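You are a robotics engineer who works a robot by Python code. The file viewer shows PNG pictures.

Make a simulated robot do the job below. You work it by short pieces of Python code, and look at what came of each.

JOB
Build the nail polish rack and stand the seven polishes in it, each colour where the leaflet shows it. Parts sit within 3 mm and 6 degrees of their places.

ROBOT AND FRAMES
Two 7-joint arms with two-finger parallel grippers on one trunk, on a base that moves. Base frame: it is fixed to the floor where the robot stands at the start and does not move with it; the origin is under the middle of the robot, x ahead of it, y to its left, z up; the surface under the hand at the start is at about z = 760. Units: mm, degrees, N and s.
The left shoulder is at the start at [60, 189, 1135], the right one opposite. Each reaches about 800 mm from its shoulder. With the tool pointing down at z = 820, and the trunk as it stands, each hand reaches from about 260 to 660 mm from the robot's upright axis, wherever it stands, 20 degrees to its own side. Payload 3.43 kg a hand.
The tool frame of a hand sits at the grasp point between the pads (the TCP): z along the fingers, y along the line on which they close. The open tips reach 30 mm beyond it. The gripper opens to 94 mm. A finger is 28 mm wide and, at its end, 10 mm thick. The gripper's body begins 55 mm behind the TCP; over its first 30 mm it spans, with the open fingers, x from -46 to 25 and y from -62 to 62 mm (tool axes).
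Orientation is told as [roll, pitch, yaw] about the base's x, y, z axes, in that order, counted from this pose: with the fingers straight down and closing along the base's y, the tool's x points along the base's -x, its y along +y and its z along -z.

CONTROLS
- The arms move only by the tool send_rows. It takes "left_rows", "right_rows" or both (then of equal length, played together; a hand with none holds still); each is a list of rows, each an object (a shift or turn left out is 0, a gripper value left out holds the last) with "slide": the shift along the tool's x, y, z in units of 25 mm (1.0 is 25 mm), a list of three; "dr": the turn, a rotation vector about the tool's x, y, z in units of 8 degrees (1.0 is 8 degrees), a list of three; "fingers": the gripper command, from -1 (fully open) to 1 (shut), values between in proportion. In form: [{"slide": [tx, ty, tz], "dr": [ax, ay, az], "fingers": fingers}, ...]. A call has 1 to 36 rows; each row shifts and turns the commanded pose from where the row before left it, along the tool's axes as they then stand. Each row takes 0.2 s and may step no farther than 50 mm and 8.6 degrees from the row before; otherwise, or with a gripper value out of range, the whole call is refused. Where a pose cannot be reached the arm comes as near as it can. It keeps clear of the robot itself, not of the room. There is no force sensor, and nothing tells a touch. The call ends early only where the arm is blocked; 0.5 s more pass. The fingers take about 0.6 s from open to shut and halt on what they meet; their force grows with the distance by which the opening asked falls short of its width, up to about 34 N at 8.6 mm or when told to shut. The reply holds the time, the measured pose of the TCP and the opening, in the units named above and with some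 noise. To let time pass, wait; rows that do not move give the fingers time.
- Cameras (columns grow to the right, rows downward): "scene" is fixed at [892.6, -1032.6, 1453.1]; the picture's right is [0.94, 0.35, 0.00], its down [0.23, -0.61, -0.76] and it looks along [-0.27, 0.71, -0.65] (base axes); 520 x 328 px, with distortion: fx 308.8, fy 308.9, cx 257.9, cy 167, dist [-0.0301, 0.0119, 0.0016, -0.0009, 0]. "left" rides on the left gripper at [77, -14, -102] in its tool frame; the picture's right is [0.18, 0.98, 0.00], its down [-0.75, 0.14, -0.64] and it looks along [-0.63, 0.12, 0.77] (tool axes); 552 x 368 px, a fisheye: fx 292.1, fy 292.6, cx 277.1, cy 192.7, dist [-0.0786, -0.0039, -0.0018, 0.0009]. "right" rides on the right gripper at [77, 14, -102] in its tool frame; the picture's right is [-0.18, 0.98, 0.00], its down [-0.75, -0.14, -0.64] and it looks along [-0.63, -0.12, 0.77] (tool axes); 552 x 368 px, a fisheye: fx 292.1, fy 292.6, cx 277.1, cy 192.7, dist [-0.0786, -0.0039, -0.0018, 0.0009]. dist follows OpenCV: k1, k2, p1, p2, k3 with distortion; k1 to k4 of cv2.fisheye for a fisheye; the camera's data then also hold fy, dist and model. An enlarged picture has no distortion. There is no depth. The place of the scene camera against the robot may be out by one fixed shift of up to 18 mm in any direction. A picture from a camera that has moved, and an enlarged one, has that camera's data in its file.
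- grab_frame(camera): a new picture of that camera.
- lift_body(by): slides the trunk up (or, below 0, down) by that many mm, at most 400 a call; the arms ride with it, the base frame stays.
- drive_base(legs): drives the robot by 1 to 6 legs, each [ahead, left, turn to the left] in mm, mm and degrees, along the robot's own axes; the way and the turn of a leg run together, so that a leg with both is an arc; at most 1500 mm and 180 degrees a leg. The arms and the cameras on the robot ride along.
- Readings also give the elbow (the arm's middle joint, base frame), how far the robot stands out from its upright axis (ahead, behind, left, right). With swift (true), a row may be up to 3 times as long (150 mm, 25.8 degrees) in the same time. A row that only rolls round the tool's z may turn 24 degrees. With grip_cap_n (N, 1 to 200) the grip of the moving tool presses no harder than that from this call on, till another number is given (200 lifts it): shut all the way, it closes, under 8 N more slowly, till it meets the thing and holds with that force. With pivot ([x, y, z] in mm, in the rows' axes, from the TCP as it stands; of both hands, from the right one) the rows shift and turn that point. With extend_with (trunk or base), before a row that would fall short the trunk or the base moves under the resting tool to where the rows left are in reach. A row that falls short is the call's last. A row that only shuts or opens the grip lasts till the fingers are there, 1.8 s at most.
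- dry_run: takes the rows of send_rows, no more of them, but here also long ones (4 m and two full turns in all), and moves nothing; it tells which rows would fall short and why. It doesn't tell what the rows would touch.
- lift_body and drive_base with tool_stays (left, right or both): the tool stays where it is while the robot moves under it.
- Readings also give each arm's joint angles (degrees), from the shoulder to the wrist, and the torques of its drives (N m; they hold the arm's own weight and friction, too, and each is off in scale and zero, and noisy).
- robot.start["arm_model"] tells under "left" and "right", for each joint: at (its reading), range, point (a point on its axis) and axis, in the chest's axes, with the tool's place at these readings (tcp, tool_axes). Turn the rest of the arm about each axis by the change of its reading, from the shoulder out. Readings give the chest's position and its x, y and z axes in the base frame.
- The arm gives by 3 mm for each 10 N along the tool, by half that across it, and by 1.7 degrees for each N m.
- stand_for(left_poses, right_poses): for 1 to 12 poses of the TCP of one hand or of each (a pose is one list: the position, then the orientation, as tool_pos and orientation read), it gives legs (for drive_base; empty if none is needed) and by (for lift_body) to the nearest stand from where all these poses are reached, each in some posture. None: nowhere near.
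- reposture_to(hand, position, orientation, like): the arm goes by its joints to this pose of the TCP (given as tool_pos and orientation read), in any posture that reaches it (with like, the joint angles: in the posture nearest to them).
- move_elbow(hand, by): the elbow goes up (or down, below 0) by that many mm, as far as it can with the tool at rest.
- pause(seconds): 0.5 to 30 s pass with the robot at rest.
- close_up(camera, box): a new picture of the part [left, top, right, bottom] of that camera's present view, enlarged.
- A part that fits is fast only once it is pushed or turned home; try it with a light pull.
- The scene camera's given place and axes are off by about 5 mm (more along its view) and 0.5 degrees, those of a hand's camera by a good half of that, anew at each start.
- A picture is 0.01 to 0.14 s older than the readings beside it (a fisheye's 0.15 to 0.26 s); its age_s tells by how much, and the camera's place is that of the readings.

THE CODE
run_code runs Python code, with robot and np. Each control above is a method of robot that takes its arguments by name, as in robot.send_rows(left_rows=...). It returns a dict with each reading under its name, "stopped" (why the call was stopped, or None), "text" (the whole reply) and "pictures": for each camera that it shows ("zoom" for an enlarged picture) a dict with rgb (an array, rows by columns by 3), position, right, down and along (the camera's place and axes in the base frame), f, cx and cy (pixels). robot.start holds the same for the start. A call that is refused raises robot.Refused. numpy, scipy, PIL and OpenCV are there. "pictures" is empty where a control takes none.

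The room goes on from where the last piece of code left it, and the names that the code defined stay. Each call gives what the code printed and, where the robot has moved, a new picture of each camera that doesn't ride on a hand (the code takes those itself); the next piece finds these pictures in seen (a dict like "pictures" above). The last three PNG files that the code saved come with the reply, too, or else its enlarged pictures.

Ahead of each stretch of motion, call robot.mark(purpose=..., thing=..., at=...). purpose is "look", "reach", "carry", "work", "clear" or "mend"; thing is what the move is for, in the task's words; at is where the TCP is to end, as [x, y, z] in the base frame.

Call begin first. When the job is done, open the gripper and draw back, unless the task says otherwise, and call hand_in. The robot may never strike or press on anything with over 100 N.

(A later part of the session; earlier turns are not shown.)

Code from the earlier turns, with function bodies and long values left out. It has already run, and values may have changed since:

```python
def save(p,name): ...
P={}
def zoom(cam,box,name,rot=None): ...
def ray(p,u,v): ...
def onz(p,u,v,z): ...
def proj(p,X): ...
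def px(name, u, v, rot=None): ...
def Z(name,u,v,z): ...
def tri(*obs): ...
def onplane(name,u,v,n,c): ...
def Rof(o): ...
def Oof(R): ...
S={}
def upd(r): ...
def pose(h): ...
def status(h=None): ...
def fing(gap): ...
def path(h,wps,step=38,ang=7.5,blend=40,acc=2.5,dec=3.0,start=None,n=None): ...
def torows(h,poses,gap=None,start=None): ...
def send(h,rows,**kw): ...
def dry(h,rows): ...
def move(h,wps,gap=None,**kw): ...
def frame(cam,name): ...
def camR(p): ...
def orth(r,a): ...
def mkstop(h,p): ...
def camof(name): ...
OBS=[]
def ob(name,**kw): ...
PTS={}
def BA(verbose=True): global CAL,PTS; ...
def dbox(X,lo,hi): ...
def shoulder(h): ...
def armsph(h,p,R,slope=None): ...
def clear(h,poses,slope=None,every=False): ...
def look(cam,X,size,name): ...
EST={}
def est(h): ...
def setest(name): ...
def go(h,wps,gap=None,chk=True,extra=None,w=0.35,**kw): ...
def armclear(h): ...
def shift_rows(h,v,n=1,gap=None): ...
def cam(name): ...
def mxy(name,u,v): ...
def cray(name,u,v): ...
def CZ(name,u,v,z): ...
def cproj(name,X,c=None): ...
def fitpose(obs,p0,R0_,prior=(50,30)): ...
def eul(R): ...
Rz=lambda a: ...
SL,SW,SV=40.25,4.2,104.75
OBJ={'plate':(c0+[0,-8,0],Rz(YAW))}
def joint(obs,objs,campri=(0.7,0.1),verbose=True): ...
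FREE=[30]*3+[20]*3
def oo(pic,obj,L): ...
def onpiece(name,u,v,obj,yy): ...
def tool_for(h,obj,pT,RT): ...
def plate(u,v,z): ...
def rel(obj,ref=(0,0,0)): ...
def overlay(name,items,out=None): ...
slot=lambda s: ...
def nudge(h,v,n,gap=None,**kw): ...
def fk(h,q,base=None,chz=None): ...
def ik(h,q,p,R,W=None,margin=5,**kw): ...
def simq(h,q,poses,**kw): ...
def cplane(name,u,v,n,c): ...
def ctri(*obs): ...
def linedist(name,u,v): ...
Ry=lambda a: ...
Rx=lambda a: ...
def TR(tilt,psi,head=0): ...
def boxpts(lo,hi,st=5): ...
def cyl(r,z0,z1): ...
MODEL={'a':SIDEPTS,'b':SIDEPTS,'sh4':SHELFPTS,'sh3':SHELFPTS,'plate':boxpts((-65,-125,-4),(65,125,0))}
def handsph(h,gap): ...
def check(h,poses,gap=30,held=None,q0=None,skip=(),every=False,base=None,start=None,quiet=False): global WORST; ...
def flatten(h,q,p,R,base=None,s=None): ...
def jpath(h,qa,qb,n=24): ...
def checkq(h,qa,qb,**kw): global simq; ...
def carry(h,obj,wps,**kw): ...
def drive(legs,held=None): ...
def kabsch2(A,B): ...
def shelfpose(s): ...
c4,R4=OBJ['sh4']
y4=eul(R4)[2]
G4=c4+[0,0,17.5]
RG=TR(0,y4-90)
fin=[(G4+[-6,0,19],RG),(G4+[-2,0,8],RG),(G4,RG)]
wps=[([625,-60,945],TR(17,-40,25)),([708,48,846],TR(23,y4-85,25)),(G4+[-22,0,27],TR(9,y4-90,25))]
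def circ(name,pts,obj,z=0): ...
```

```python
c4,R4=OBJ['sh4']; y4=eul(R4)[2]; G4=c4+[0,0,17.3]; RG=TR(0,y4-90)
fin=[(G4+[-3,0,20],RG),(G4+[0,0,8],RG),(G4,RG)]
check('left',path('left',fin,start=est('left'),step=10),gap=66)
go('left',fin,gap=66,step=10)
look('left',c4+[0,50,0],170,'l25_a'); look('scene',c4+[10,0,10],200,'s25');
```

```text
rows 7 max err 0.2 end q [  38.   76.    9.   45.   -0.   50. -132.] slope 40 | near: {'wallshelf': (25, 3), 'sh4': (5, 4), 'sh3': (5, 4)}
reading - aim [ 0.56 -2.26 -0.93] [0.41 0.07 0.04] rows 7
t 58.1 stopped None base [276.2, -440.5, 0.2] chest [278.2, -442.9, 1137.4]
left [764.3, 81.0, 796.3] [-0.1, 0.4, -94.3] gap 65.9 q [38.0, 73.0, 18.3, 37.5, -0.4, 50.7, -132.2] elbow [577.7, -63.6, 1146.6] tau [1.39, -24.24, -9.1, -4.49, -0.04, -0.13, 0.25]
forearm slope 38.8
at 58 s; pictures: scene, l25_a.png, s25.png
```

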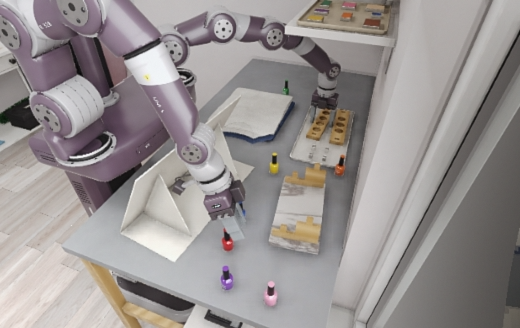

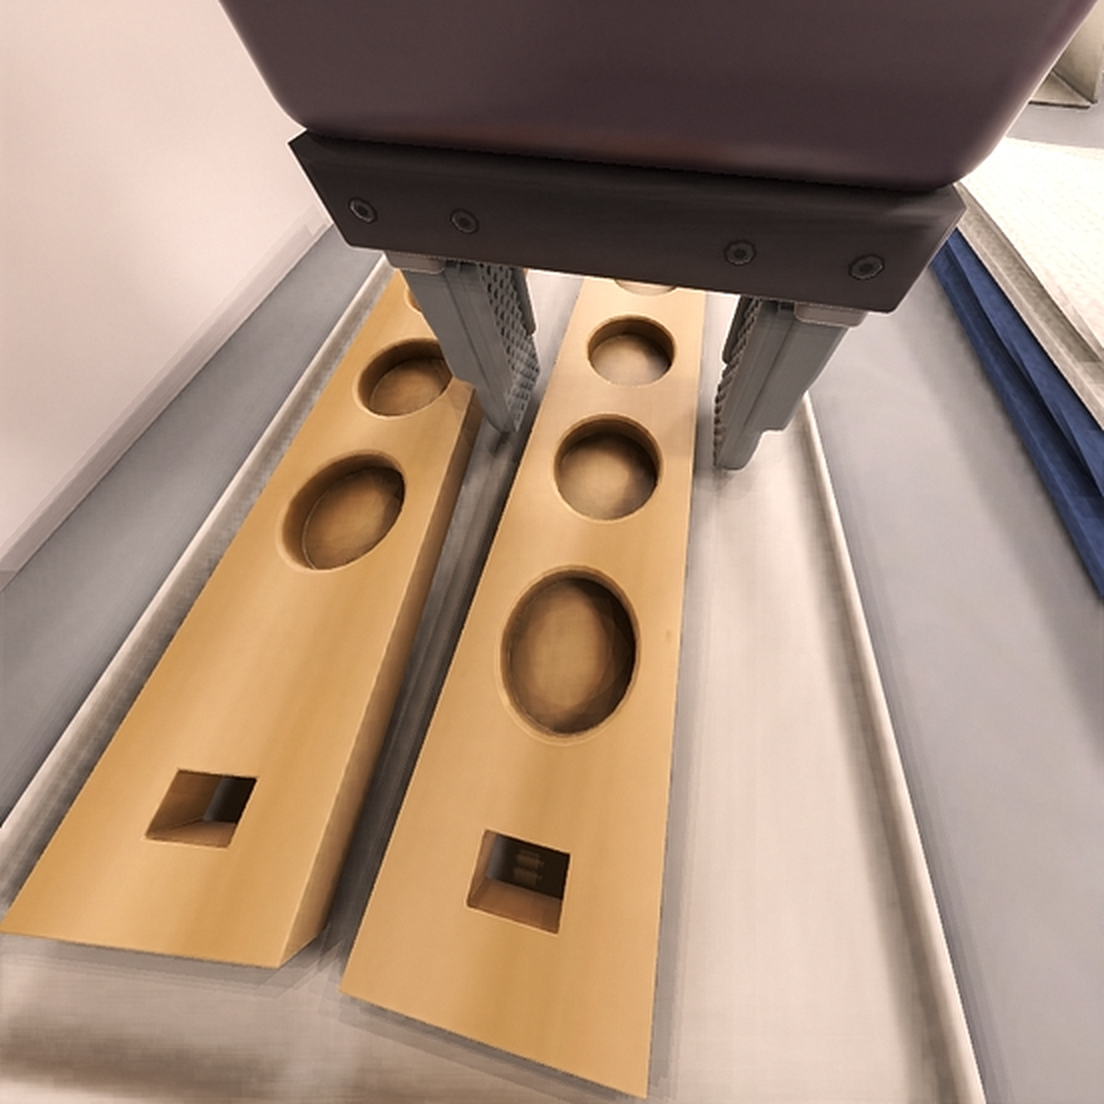

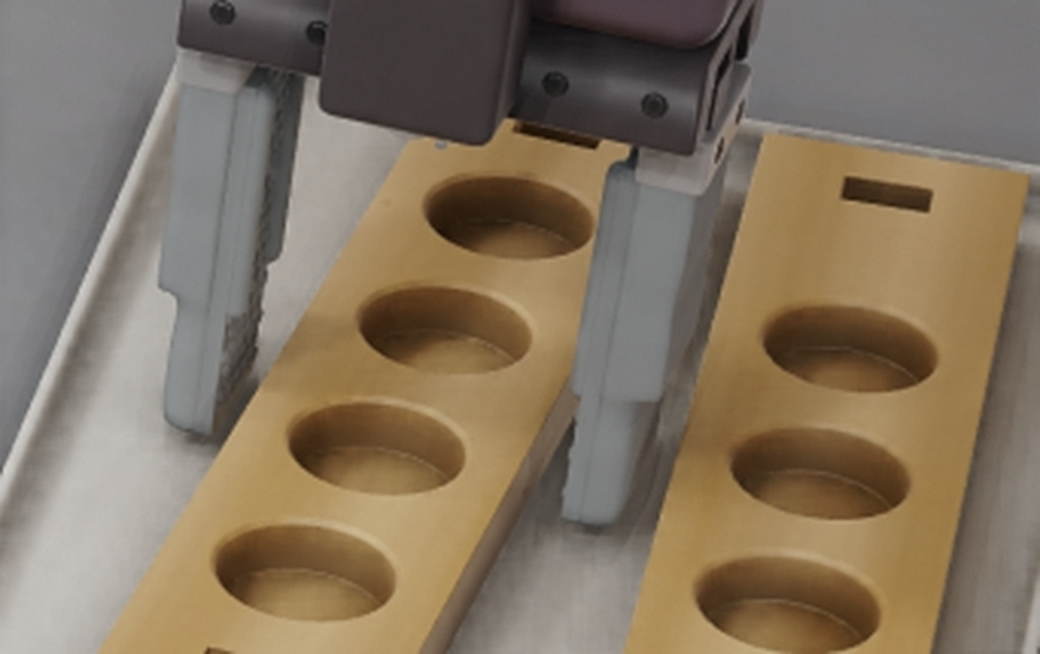

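```python
SH={'nFL':(-8.45,-100.5,0),'nBL':(8.45,-100.5,0),'nBR':(8.45,-109.3,0),'nFR':(-8.45,-109.3,0),'fFL':(-8.45,109.3,0),'fBL':(8.45,109.3,0),'fBR':(8.45,100.5,0),'fFR':(-8.45,100.5,0),'FL':(-25.9,121.4,0),'BL':(25.9,121.4,0),'BR':(25.9,-121.4,0),'FR':(-25.9,-121.4,0)}
def so(pic,obj,**kw): return [(pic,obj,SH[k],q) for k,q in kw.items()]
joint(so('l25_a','sh4',BL=(341,991),FL=(647,1098),fBL=(466,906),fFL=(558,934),fFR=(571,854),fBR=(484,829))+so('l25_a','sh3',FL=(279,968),fBL=(145,837),fFL=(228,848),fFR=(258,778),fBR=(178,769)),{'sh4':OBJ['sh4']+([.1]*3+[.02]*3,),'sh3':OBJ['sh3']+([.1]*3+[.02]*3,)})
setest('l25_a'); p,R=est('left'); print('TCP in shelf',R4.T@(p-c4),Oof(R))
robot.mark(purpose='carry',thing='lower shelf',at=plate(-31,0,54).tolist())
send('left',[{'fingers':1.0}]*4); status('left')
assert 47<S['left_finger_gap']<55
nudge('left',[0,0,12],4); OBJ['sh4']=(c4+[0,0,12],R4)
look('left',c4+[0,50,12],170,'l26_a'); look('scene',c4+[10,0,10],300,'s26');
```

```text
rms px 1.76 [('l25_a', (8.45, 100.5, 0), array([2. , 3.5]))]
sh4 [763.82  83.26 779.94] [ 0.   -0.   -4.34] sd [0.11 0.09 0.1  0.02 0.02 0.02]
sh3 [840.47  80.91 779.9 ] [-0.    0.    1.94] sd [0.11 0.09 0.1  0.02 0.02 0.02]
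TCP in shelf [ 0.8 -1.3 18.9] [ -0.1   0.4 -94.2]
t 59.3 stopped None base [276.2, -440.5, 0.2] chest [278.3, -442.8, 1137.4]
left [764.6, 81.3, 796.3] [-0.2, 0.3, -94.2] gap 51.8 q [38.0, 73.4, 18.0, 37.2, -0.4, 51.3, -132.1] elbow [580.1, -63.5, 1145.9] tau [1.01, -24.0, -10.24, -4.84, 0.04, -0.07, 0.26]
reading - aim [ 0.78  0.9  -1.61] [-0.09  0.05  0.05]
t 60.4 stopped None base [276.2, -440.5, 0.2] chest [278.2, -442.9, 1137.4]
left [765.2, 82.8, 809.2] [-0.1, 0.3, -94.2] gap 51.8 q [38.0, 71.2, 18.5, 38.6, -0.4, 51.6, -132.2] elbow [580.8, -64.5, 1157.2] tau [1.52, -23.59, -10.11, -5.33, 0.0, 0.01, 0.24]
at 60 s; pictures: scene, l26_a.png, s26.png
```

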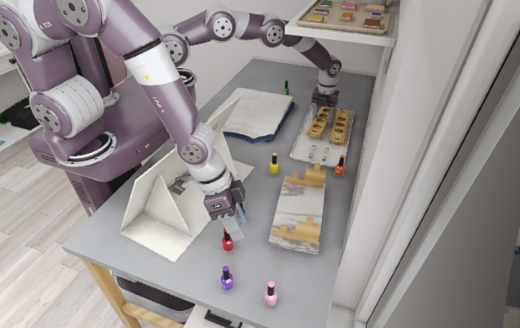

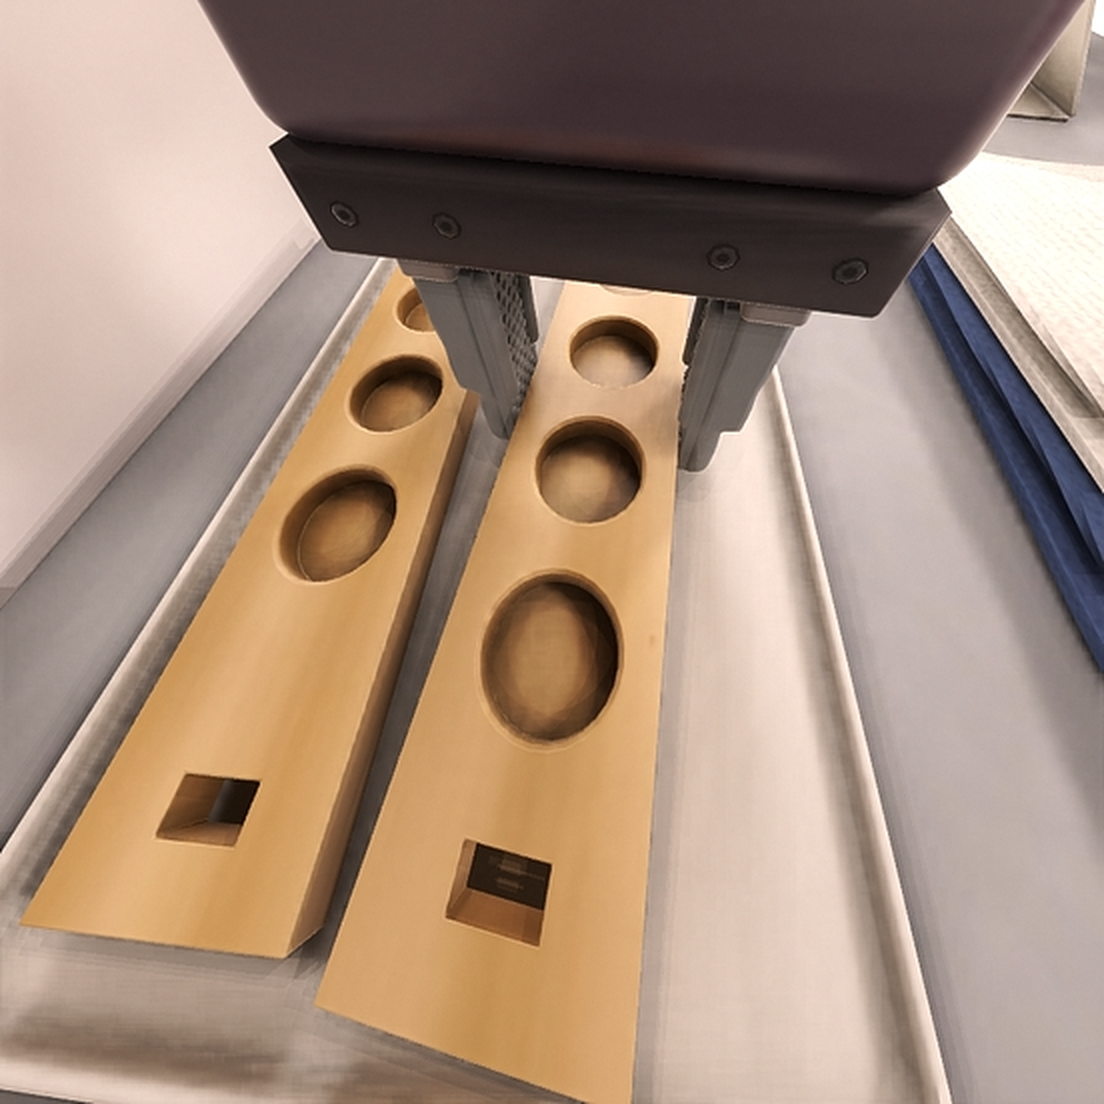

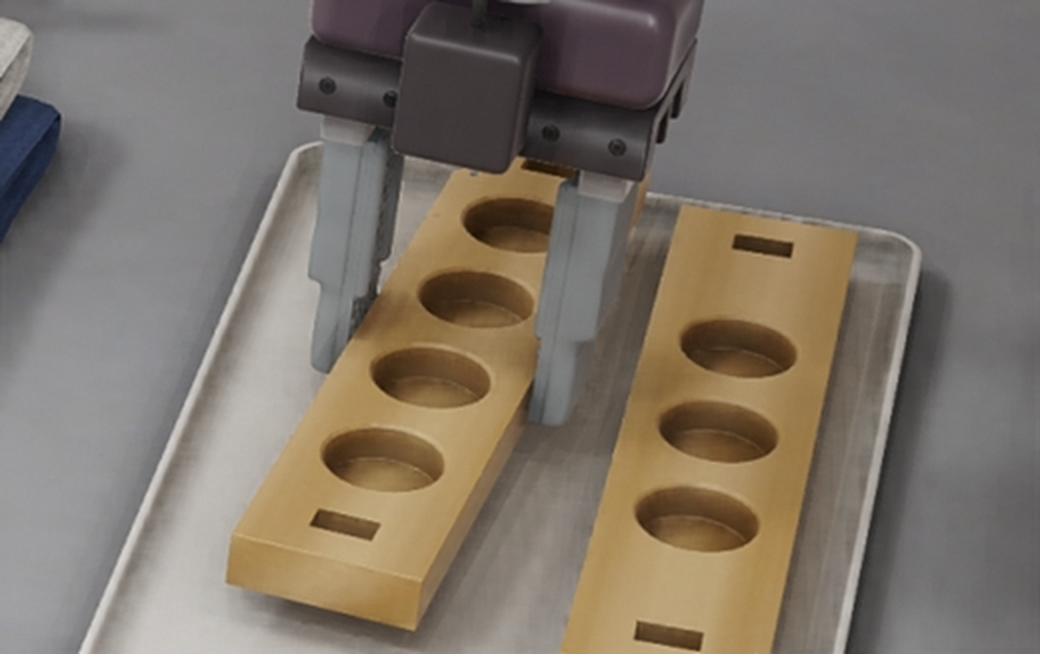

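```python
obs=so('l26_a','sh4',BL=(315,1005),fBL=(445,917),fFL=(541,946),fFR=(552,864),fBR=(465,838))+so('l26_a','sh3',FL=(286,957),BL=(21,923),fBL=(156,837),fFL=(236,846),fFR=(261,780),fBR=(185,772))
obs+=so('s26','sh4',FR=(231,536),BR=(420,581),nFL=(321,508),nBL=(382,522),nBR=(371,541),nFR=(309,527),FL=(455,170))
O=joint(obs,{'sh4':OBJ['sh4']+(FREE,),'sh3':OBJ['sh3']+([.1]*3+[.02]*3,)}); OBJ.update(O); setest('l26_a'); p,R=est('left'); print(p,Oof(R),'TCP in shelf',OBJ['sh4'][1].T@(p-OBJ['sh4'][0]))
MODEL['sh4']=MODEL['sh3']=boxpts((-26,-121.5,-16),(26,121.5,0))
MODEL['tray']=np.vstack([boxpts((707,-183,764),(709,215,772)),boxpts((707,-185,764),(893,-176,772)),boxpts((765,-145,764),(832,-85,778))]); OBJ['tray']=(np.zeros(3),np.eye(3))
RP=OBJ['plate'][1]; YAW=eul(RP)[2]
hq,HQ=tool_for('left','sh4',plate(-31,0,45+16+5),RP); print(hq,Oof(HQ))
W=[(p+[-22,-22,20],TR(6,-93)),([722,-110,880],TR(18,-88)),([735,-300,888],TR(12,YAW-90)),(hq+[-14,22,8],TR(2,YAW-90)),(hq,HQ)]
ps=path('left',W,start=est('left'),blend=[12,60,60,15],acc=4); check('left',ps,gap=52,held='sh4',every=True);
```

```text
rms px 6.18 [('l26_a', (8.45, 100.5, 0), array([0.6, 5.3])), ('s26', (25.9, -121.4, 0), array([ 3.3, -6.4])), ('s26', (-25.9, 121.4, 0), array([ 25.8, -23.5]))]
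sh4 [764.66  83.7  789.24] [-1.41 -3.33 -4.37] sd [0.27 0.54 1.   0.45 1.25 0.16]
sh3 [840.53  80.91 779.93] [-0.    0.    1.94] sd [0.1  0.1  0.1  0.02 0.02 0.02]
[765.1  81.9 806.3] [ -0.1   0.2 -94.3] TCP in shelf [ 1.6 -2.2 17. ]
[ 773.7 -425.1  866.6] [ -3.4   1.6 -82.5]
0 [762.4  79.1 808.9] q [  38.   69.   20.   40.    0.   50. -132.] err 0.2 slope 40 {'sh3': 14, 'tray': 18, 'held-table': 7, 'held-sh3': 12, 'held-tray': 20}
1 [754.1  70.8 816.4] q [  38.   62.   25.   46.    2.   44. -134.] err 0.0 slope 44 {'wallshelf': 25, 'sh3': 24, 'tray': 17, 'held-table': 14, 'held-sh3': 21, 'held-tray': 17}
2 [742.9  54.3 827.8] q [  38.   53.   31.   54.    6.   37. -136.] err 0.0 slope 49 {'wallshelf': 21, 'tray': 22, 'held-table': 24, 'held-tray': 22}
3 [738.6  23.7 837.8] q [  36.   45.   37.   62.   10.   30. -137.] err 0.3 slope 53 {'wallshelf': 18, 'held-tray': 29}
4 [734.2 -11.5 848.9] q [  33.   37.   42.   69.   15.   24. -138.] err 0.0 slope 57 {'wallshelf': 17}
5 [729.9 -46.8 860. ] q [  30.   29.   47.   75.   22.   19. -140.] err 0.2 slope 61 {'wallshelf': 19}
6 [726.2 -82.3 870.2] q [  27.   22.   52.   79.   30.   14. -144.] err 0.2 slope 63 {'wallshelf': 24}
7 [ 724.6 -118.8  877.5] q [  22.   16.   57.   82.   36.   11. -145.] err 0.0 slope 65 {'wallshelf': 27}
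8 [ 725.3 -155.7  881.7] q [  16.   18.   50.   89.   33.    8. -135.] err 0.3 slope 67 {'wallshelf': 18}
9 [ 727.7 -192.8  883.5] q [   9.   23.   39.   98.   28.    5. -123.] err 0.0 slope 70 {'wallshelf': 6, 'held-a': 24}
10 [ 730.2 -229.8  885. ] q [   3.   34.   19.  110.   20.    2. -107.] err 0.0 slope 74 {'wallshelf': -6, 'yellow': 30, 'held-a': 23}
11 [ 733.2 -266.9  886.1] q [ -3.  42.   5. 117. -13.   3. -68.] err 0.1 slope 74 {'wallshelf': 11, 'yellow': 24, 'held-a': 22}
12 [ 738.  -303.8  885.4] q [ -8.  43.   5. 114. -12.   8. -62.] err 0.0 slope 72 {'a': 16, 'held-a': 20}
13 [ 744.8 -340.2  882.7] q [-13.  46.   3. 109.  -8.  14. -62.] err 0.1 slope 68 {'a': 12, 'held-a': 17}
14 [ 753.3 -376.1  878.1] q [-18.  51.   0. 102.  -4.  22. -62.] err 0.1 slope 63 {'held-a': 14}
15 [ 762.  -405.4  873.3] q [-20.  56.  -2.  95.  -1.  31. -61.] err 0.2 slope 58 {'held-a': 10, 'held-b': 12}
16 [ 770.7 -420.4  868.3] q [-21.  61.  -4.  87.   0.  39. -61.] err 0.1 slope 54 {'held-a': 6, 'held-b': 7}
17 [ 773.7 -425.1  866.6] q [-22.  62.  -5.  85.   0.  41. -61.] err 0.2 slope 52 {'held-a': 5, 'held-b': 5}
rows 18 max err 0.3 end q [-22.  62.  -5.  85.   0.  41. -61.] slope 52 | near: {'wallshelf': (-6, 10), 'a': (12, 13), 'sh3': (14, 0), 'yellow': (24, 11), 'tray': (17, 1), 'held-table': (7, 0), 'held-a': (5, 17), 'held-b': (5, 17), 'held-sh3': (12, 0), 'held-yellow': (32, 13), 'held-tray': (17, 1)}
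at 60 s; pictures: none, as the robot has not moved
```

```python
obs=[o for o in obs if not(o[0]=='s26' and o[2]==SH['FL'])]
O=joint(obs,{'sh4':(c4+[0,0,12],R4,[5,5,5,2,.6,1]),'sh3':OBJ['sh3']+([.1]*3+[.02]*3,)}); OBJ.update(O); setest('l26_a'); p,R=est('left'); print(p,Oof(R),'TCP in shelf',OBJ['sh4'][1].T@(p-OBJ['sh4'][0]))
hq,HQ=tool_for('left','sh4',plate(-31,0,45+16+6),RP); print(hq,Oof(HQ))
W=[(p+[-24,-22,20],TR(8,-93)),([716,-110,880],TR(26,-88)),([722,-290,888],TR(27,YAW-90)),(hq+[-18,22,10],TR(6,YAW-90)),(hq,HQ)]
ps=path('left',W,start=est('left'),blend=[12,60,50,15],acc=4); check('left',ps,gap=52,held='sh4',every=True);
```

```text
rms px 1.52 [('l26_a', (-8.45, 100.5, 0), array([-0.6,  3.6]))]
sh4 [764.37  82.4  792.15] [-0.29 -0.07 -4.19] sd [0.26 0.44 0.79 0.29 0.5  0.15]
sh3 [840.54  80.93 779.95] [ 0.   -0.    1.94] sd [0.1  0.1  0.1  0.02 0.02 0.02]
[764.8  81.8 807. ] [ -0.1   0.2 -94.3] TCP in shelf [ 0.5 -0.7 14.9]
[ 772.5 -423.7  865.5] [ -0.2   0.5 -82.6]
0 [762.1  79.3 809.3] q [  38.   69.   20.   41.    0.   50. -132.] err 0.3 slope 40 {'sh3': 14, 'tray': 18, 'held-table': 14, 'held-sh3': 14, 'held-tray': 20}
1 [753.9  71.8 816.1] q [  38.   62.   26.   47.    3.   43. -134.] err 0.1 slope 44 {'wallshelf': 26, 'sh3': 24, 'tray': 17, 'held-table': 20, 'held-sh3': 23, 'held-tray': 18}
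2 [741.4  56.7 827.3] q [  39.   52.   33.   55.    9.   35. -139.] err 0.0 slope 50 {'wallshelf': 25, 'tray': 21, 'held-table': 29, 'held-tray': 22}
3 [735.9  26.  837.5] q [  37.   43.   39.   63.   16.   27. -143.] err 0.0 slope 55 {'wallshelf': 25, 'tray': 29}
4 [730.7  -9.8 848.7] q [  35.   34.   46.   69.   27.   20. -150.] err 0.0 slope 59 {'wallshelf': 30}
5 [725.4 -45.6 859.9] q [  32.   23.   57.   72.   41.   16. -161.] err 0.1 slope 62 {}
6 [720.8 -81.7 870.2] q [  29.    9.   75.   67.   49.   15. -164.] err 0.0 slope 60 {}
7 [ 718.2 -118.7  877.5] q [  24.   -3.   87.   65.   57.   12. -166.] err 0.0 slope 59 {}
8 [ 717.7 -156.3  881.9] q [  18.   -7.   88.   69.   60.    9. -162.] err 0.0 slope 60 {}
9 [ 718.8 -194.1  883.7] q [  11.   -9.   88.   72.   63.    5. -158.] err 0.0 slope 62 {}
10 [ 720.1 -231.9  885.4] q [   3.   -8.   86.   75.   66.    2. -154.] err 0.1 slope 63 {'yellow': 25}
11 [ 722.4 -269.7  886.4] q [  -4.   -6.   83.   77.   70.   -2. -150.] err 0.1 slope 64 {'yellow': 19}
12 [ 728.3 -307.1  885.3] q [ -10.    8.   63.   87.   76.   -4. -149.] err 0.0 slope 68 {'a': 26, 'held-a': 29, 'held-yellow': 28}
13 [ 737.6 -343.6  882. ] q [ -15.   38.   15.  111.   91.   -4. -159.] err 0.0 slope 74 {'a': 20, 'held-a': 22, 'held-yellow': 28}
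14 [ 748.1 -379.8  877.9] q [ -20.   55.  -13.  120.  121.   -6. -172.] err 48.5 slope 73 {'held-a': 18, 'held-yellow': 29}
15 [ 758.3 -405.5  873.3] q [ -23.   55.   -7.  110.  153.  -13. -172.] err 147.3 slope 68 {'held-a': 13, 'held-b': 14}
16 [ 768.9 -419.3  867.5] q [ -23.   61.  -12.  102.  164.  -23. -172.] err 187.3 slope 62 {'held-a': 7, 'held-b': 8}
17 [ 772.5 -423.7  865.5] q [ -23.   62.  -12.  100.  164.  -25. -172.] err 189.6 slope 60 {'held-a': 5, 'held-b': 5}
rows 18 max err 189.6 end q [ -23.   62.  -12.  100.  164.  -25. -172.] slope 60 | near: {'wallshelf': (25, 2), 'a': (20, 13), 'sh3': (14, 0), 'yellow': (19, 11), 'tray': (17, 1), 'leaflet': (39, 11), 'held-table': (14, 0), 'held-a': (5, 17), 'held-b': (5, 17), 'held-sh3': (14, 0), 'held-yellow': (28, 12), 'held-tray': (18, 1)}
at 60 s; pictures: none, as the robot has not moved
```

```python
for W in [[(p+[-26,-20,20],TR(6,-93,35)),([690,-30,852],TR(9,-90,28)),([668,-150,880],TR(6,-86,10)),([672,-275,885],TR(6,YAW-90,-8)),(hq+[-30,34,14],TR(2,YAW-90)),(hq,HQ)],
          [(p+[-26,-20,20],TR(8,-93,20)),([695,-30,852],TR(14,-90,15)),([675,-150,878],TR(9,-86,5)),([678,-275,883],TR(7,YAW-90,-8)),(hq+[-30,34,14],TR(2,YAW-90)),(hq,HQ)]]:
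    ps=path('left',W,start=est('left'),blend=[12,60,60,50,15],acc=4); check('left',ps,gap=52,held='sh4',every=True); print(dry('left',torows('left',ps,start=est('left'))))
```

```text
0 [761.7  79.4 809.4] q [  37.   69.   20.   41.   -0.   49. -132.] err 0.3 slope 40 {'wallshelf': 30, 'sh3': 15, 'tray': 18, 'held-table': 14, 'held-sh3': 15, 'held-tray': 19}
1 [752.3  72.1 816.6] q [  38.   61.   26.   47.   -0.   43. -131.] err 0.1 slope 44 {'wallshelf': 23, 'sh3': 26, 'tray': 16, 'held-table': 18, 'held-sh3': 26, 'held-tray': 14}
2 [737.6  58.2 827.4] q [  37.   51.   33.   56.    0.   34. -131.] err 0.0 slope 50 {'wallshelf': 20, 'tray': 21, 'held-table': 24, 'held-tray': 16}
3 [722.4  30.8 835.4] q [  36.   43.   38.   64.    1.   28. -129.] err 0.2 slope 55 {'wallshelf': 20, 'held-tray': 24}
4 [706.   -1.2 844.1] q [  34.   35.   43.   72.    2.   22. -127.] err 0.2 slope 60 {'wallshelf': 24}
5 [692.9 -34.7 852.7] q [  31.   28.   47.   79.    2.   17. -123.] err 0.1 slope 64 {'wallshelf': 29, 'clothes': 25}
6 [683.2 -69.3 861.1] q [  28.   23.   49.   84.    2.   16. -118.] err 0.0 slope 66 {'wallshelf': 30, 'clothes': 25, 'held-clothes': 30}
7 [ 676.4 -104.7  869.3] q [  23.   19.   50.   89.    2.   15. -113.] err 0.0 slope 68 {'wallshelf': 30}
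8 [ 671.9 -140.8  875.8] q [  18.   16.   51.   92.    2.   15. -107.] err 0.0 slope 69 {'wallshelf': 29, 'held-yellow': 6}
9 [ 669.8 -177.5  880.3] q [  13.   14.   51.   95.    3.   14. -100.] err 0.0 slope 70 {'wallshelf': 28, 'held-yellow': 12}
10 [ 670.1 -214.4  882.6] q [  6.  12.  51.  96.   2.  14. -93.] err 0.1 slope 70 {'wallshelf': 27, 'held-yellow': 15}
11 [ 673.  -251.2  883.8] q [  0.  13.  51.  96.   2.  14. -85.] err 0.1 slope 70 {'wallshelf': 29, 'yellow': 22, 'held-yellow': 16}
12 [ 682.8 -286.8  883.9] q [ -6.  15.  50.  94.   1.  16. -77.] err 0.2 slope 68 {'yellow': 21, 'held-yellow': 14}
13 [ 699.5 -319.7  882.8] q [-11.  19.  47.  89.  -1.  20. -71.] err 0.1 slope 65 {'held-yellow': 12}
14 [ 718.8 -351.2  881.3] q [-15.  24.  44.  83.  -1.  25. -66.] err 0.0 slope 61 {'a': 27, 'held-a': 24, 'held-yellow': 11}
15 [ 738.3 -382.6  879.6] q [-19.  30.  41.  76.  -1.  31. -63.] err 0.0 slope 57 {'held-a': 20, 'held-yellow': 17}
16 [ 756.9 -406.   872.8] q [-21.  37.  37.  69.  -1.  36. -61.] err 0.0 slope 53 {'held-a': 13, 'held-b': 14}
17 [ 768.6 -419.3  867.3] q [-22.  42.  34.  65.  -1.  40. -61.] err 0.0 slope 51 {'held-a': 8, 'held-b': 8}
18 [ 772.5 -423.7  865.5] q [-22.  43.  33.  63.  -1.  41. -61.] err 0.1 slope 50 {'held-a': 5, 'held-b': 5}
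rows 19 max err 0.3 end q [-22.  43.  33.  63.  -1.  41. -61.] slope 50 | near: {'wallshelf': (20, 2), 'a': (27, 14), 'sh3': (15, 0), 'yellow': (21, 12), 'clothes': (25, 5), 'tray': (16, 1), 'held-table': (14, 0), 'held-a': (5, 18), 'held-b': (5, 18), 'held-sh3': (15, 0), 'held-yellow': (6, 8), 'held-clothes': (30, 6), 'held-tray': (14, 1)}
every row is in reach
0 [762.   79.5 809.2] q [  38.   69.   20.   41.    0.   49. -132.] err 0.3 slope 40 {'sh3': 14, 'tray': 18, 'held-table': 14, 'held-sh3': 14, 'held-tray': 19}
1 [753.3  72.9 815.9] q [  38.   61.   26.   47.    1.   42. -133.] err 0.1 slope 44 {'wallshelf': 25, 'sh3': 25, 'tray': 16, 'held-table': 18, 'held-sh3': 24, 'held-tray': 15}
2 [739.   59.9 826.6] q [  38.   51.   33.   56.    4.   32. -135.] err 0.0 slope 50 {'wallshelf': 24, 'tray': 20, 'held-table': 24, 'held-tray': 15}
3 [724.8  32.4 835. ] q [  37.   42.   39.   64.    8.   25. -136.] err 0.0 slope 56 {'wallshelf': 27, 'tray': 28, 'held-tray': 23}
4 [709.8  -0.  843.7] q [  35.   34.   45.   72.   13.   18. -138.] err 0.0 slope 61 {}
5 [697.9 -33.7 852.2] q [  33.   25.   51.   79.   20.   12. -142.] err 0.0 slope 65 {}
6 [689.  -68.4 860.3] q [  29.   22.   50.   85.   18.   11. -135.] err 0.0 slope 68 {'clothes': 28}
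7 [ 682.8 -103.9  867.9] q [  24.   20.   49.   91.   15.   10. -126.] err 0.2 slope 70 {}
8 [ 678.6 -139.8  874. ] q [  19.   19.   46.   96.   12.   10. -117.] err 0.3 slope 71 {'held-yellow': 3}
9 [ 676.5 -176.3  878.2] q [  13.   18.   45.  100.    9.    9. -108.] err 0.3 slope 73 {'wallshelf': 26, 'held-yellow': 9}
10 [ 676.5 -213.   880.5] q [  7.  18.  43. 102.   6.   9. -97.] err 0.0 slope 73 {'wallshelf': 23, 'held-yellow': 12}
11 [ 678.9 -249.6  881.8] q [  0.  19.  41. 103.   4.   9. -88.] err 0.0 slope 73 {'wallshelf': 23, 'yellow': 16, 'held-yellow': 13}
12 [ 687.5 -285.3  882.2] q [ -6.  21.  39. 101.   1.  12. -78.] err 0.0 slope 72 {'yellow': 16, 'held-yellow': 12}
13 [ 702.6 -318.7  881.7] q [-11.  25.  37.  96.  -1.  17. -71.] err 0.0 slope 68 {'a': 28, 'held-yellow': 10}
14 [ 720.6 -350.7  880.7] q [-15.  30.  34.  90.  -2.  22. -66.] err 0.0 slope 64 {'a': 26, 'held-a': 23, 'held-yellow': 10}
15 [ 738.7 -382.7  879.5] q [-19.  35.  31.  84.  -1.  28. -63.] err 0.0 slope 59 {'held-a': 20, 'held-yellow': 17}
16 [ 757.  -406.2  872.7] q [-21.  41.  27.  77.  -1.  34. -61.] err 0.0 slope 55 {'held-a': 13, 'held-b': 14}
17 [ 768.6 -419.3  867.3] q [-22.  46.  25.  72.  -1.  37. -61.] err 0.0 slope 53 {'held-a': 8, 'held-b': 8}
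18 [ 772.5 -423.7  865.5] q [-22.  47.  24.  70.  -1.  39. -61.] err 0.1 slope 52 {'held-a': 5, 'held-b': 5}
rows 19 max err 0.3 end q [-22.  47.  24.  70.  -1.  39. -61.] slope 52 | near: {'wallshelf': (23, 10), 'a': (26, 14), 'sh3': (14, 0), 'yellow': (16, 11), 'clothes': (28, 6), 'tray': (16, 1), 'held-table': (14, 0), 'held-a': (5, 18), 'held-b': (5, 18), 'held-sh3': (14, 0), 'held-yellow': (3, 8), 'held-clothes': (34, 7), 'held-tray': (15, 1)}
every row is in reach
at 60 s; pictures: scene
```

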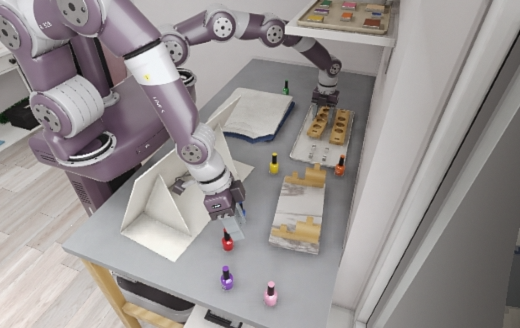

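```python
W=[(p+[-28,-20,19],TR(7,-93,35)),([686,-25,856],TR(9,-90,28)),([662,-115,894],TR(6,-86,12)),([668,-280,899],TR(6,YAW-90,-8)),(hq+[-32,40,26],TR(2,YAW-90)),(hq,HQ)]
ps=path('left',W,start=est('left'),blend=[12,50,50,50,18],acc=4); check('left',ps,gap=52,held='sh4')
assert WORST['wallshelf'][0]>=19 and WORST['held-yellow'][0]>=18
robot.mark(purpose='carry',thing='lower shelf',at=(hq-[0,0,29]).tolist())
carry('left','sh4',W,blend=[12,50,50,50,18],acc=4)
look('left',plate(-31,75,55),130,'l27_a'); look('scene',plate(-25,-SV,50),150,'s27_b'); look('right',plate(-31,-SV,45),110,'r27_b');
```

```text
rows 19 max err 0.2 end q [-22.  43.  33.  63.  -1.  41. -61.] slope 50 | near: {'wallshelf': (22, 2), 'a': (39, 14), 'sh3': (15, 0), 'yellow': (35, 12), 'clothes': (25, 5), 'tray': (15, 1), 'held-table': (14, 0), 'held-a': (5, 18), 'held-b': (5, 18), 'held-sh3': (15, 0), 'held-yellow': (23, 14), 'held-clothes': (29, 5), 'held-tray': (13, 1)}
reading - aim [-1.88  0.61  1.42] [-0.16 -0.12 -0.17] rows 19
t 65.4 stopped None base [276.2, -440.5, 0.2] chest [278.6, -444.4, 1137.7]
left [770.6, -423.1, 866.9] [-0.1, 0.3, -82.8] gap 51.8 q [-21.4, 42.5, 32.8, 66.1, -0.5, 38.7, -61.1] elbow [587.1, -353.9, 1264.3] tau [0.56, -20.21, -8.96, -3.87, -0.05, -0.1, 0.32]
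forearm slope 51.4
at 65 s; pictures: scene, l27_a.png, s27_b.png, r27_b.png
```

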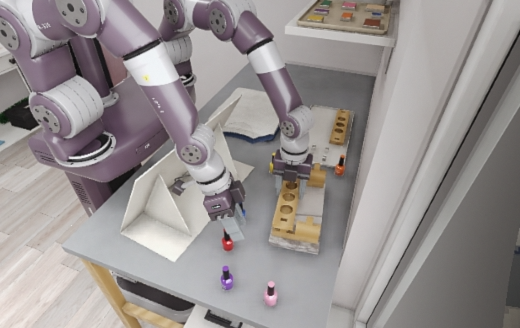

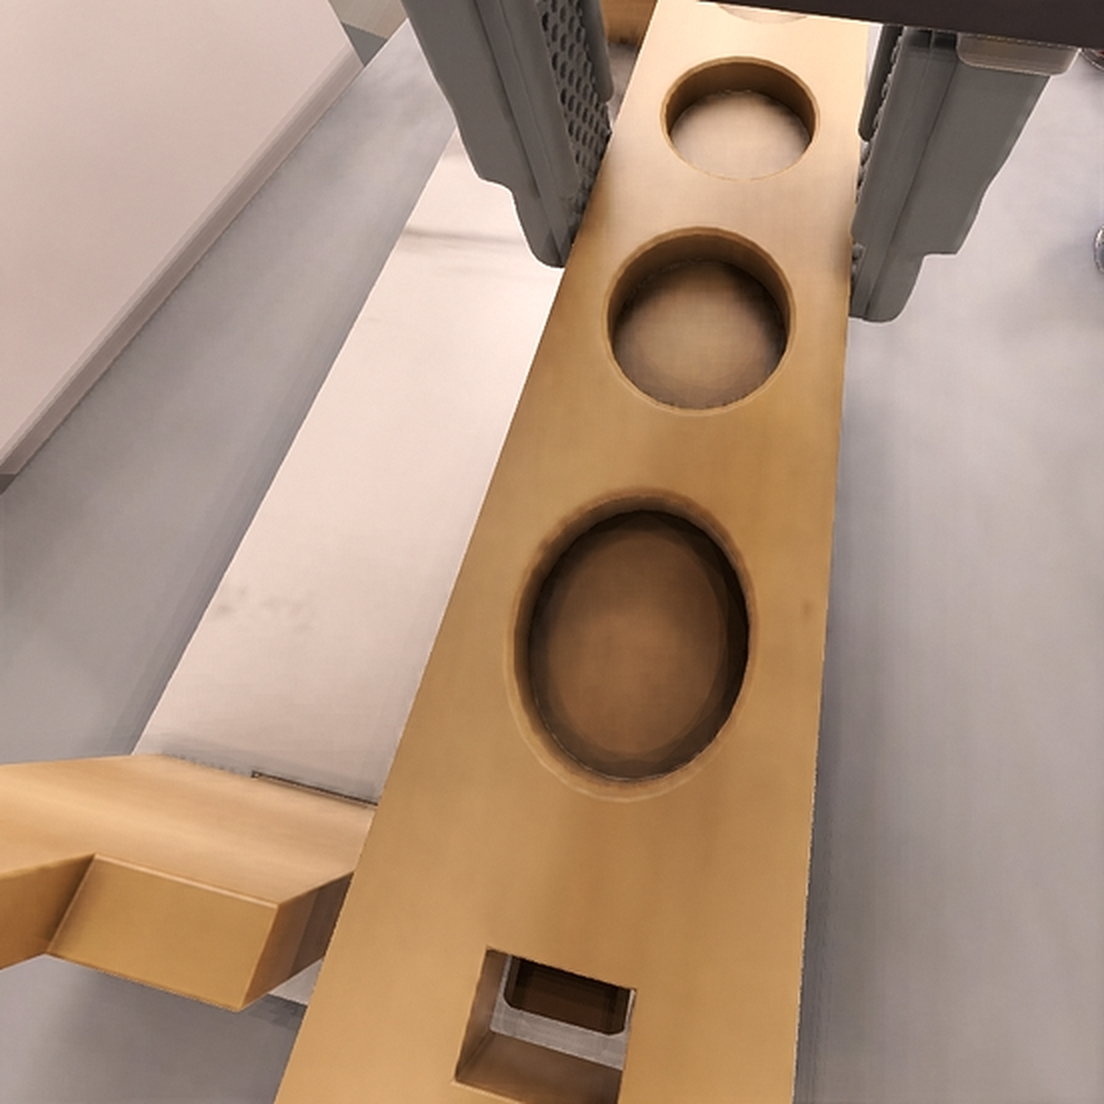

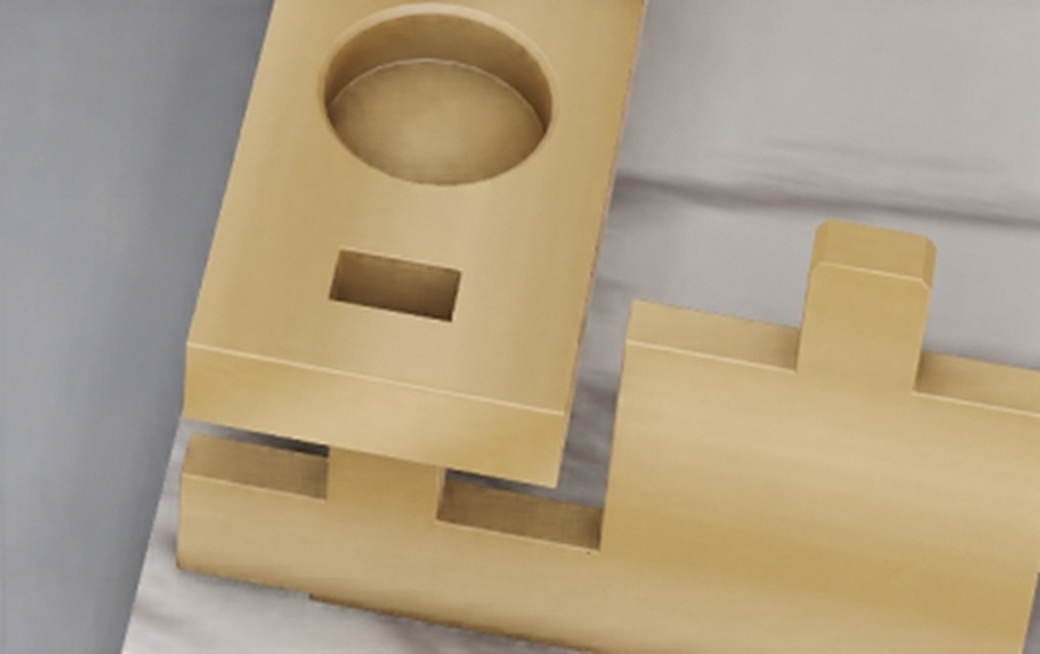

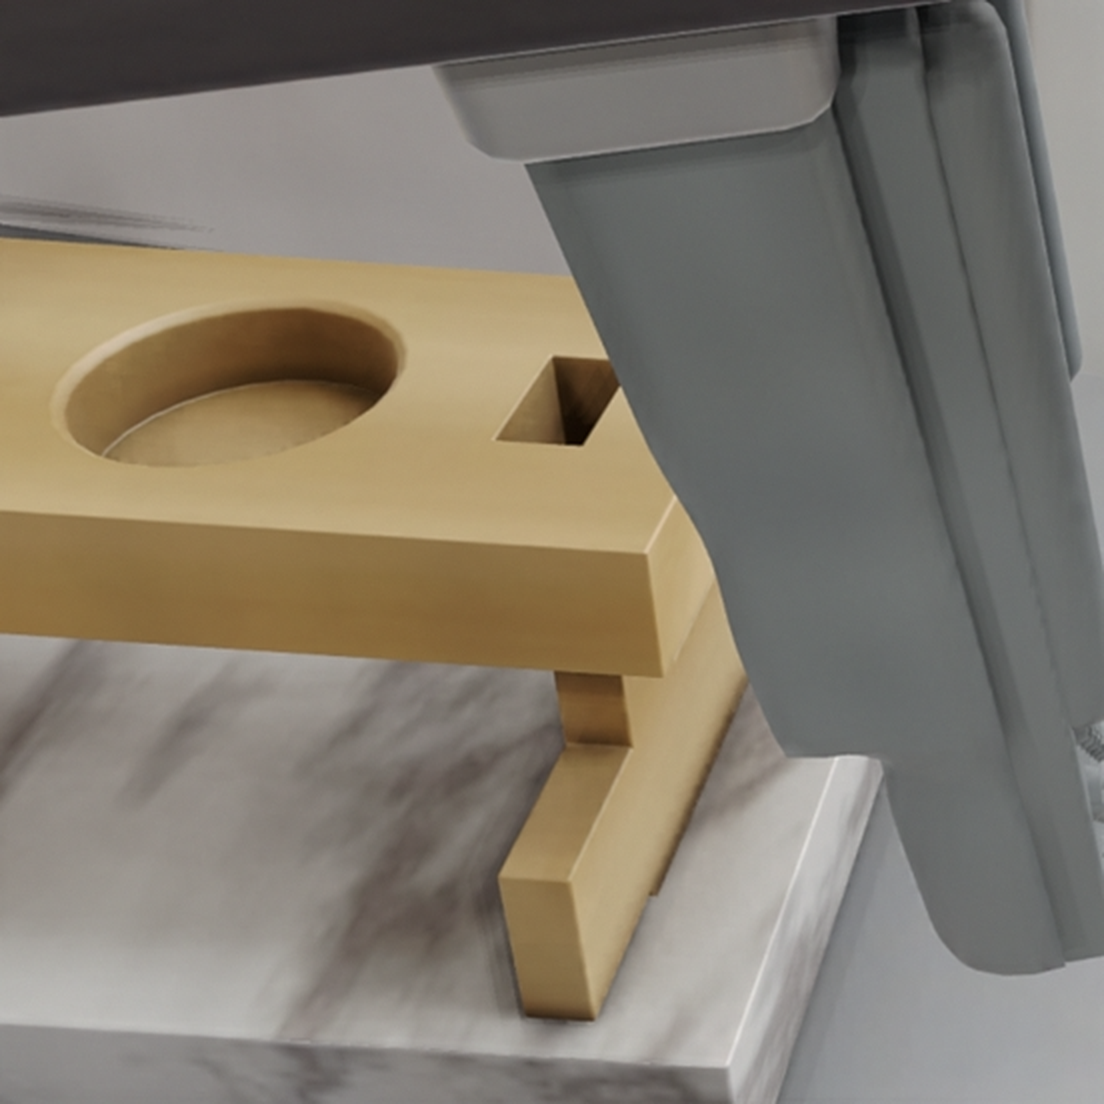

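```python
look('right',plate(-31,SV,45),120,'r27_a'); look('scene',plate(0,SV,55),170,'s27_a'); look('left',plate(-25,SV+5,55),90,'l27_b');
```

```text
at 65 s; pictures: r27_a.png, s27_a.png, l27_b.png
```

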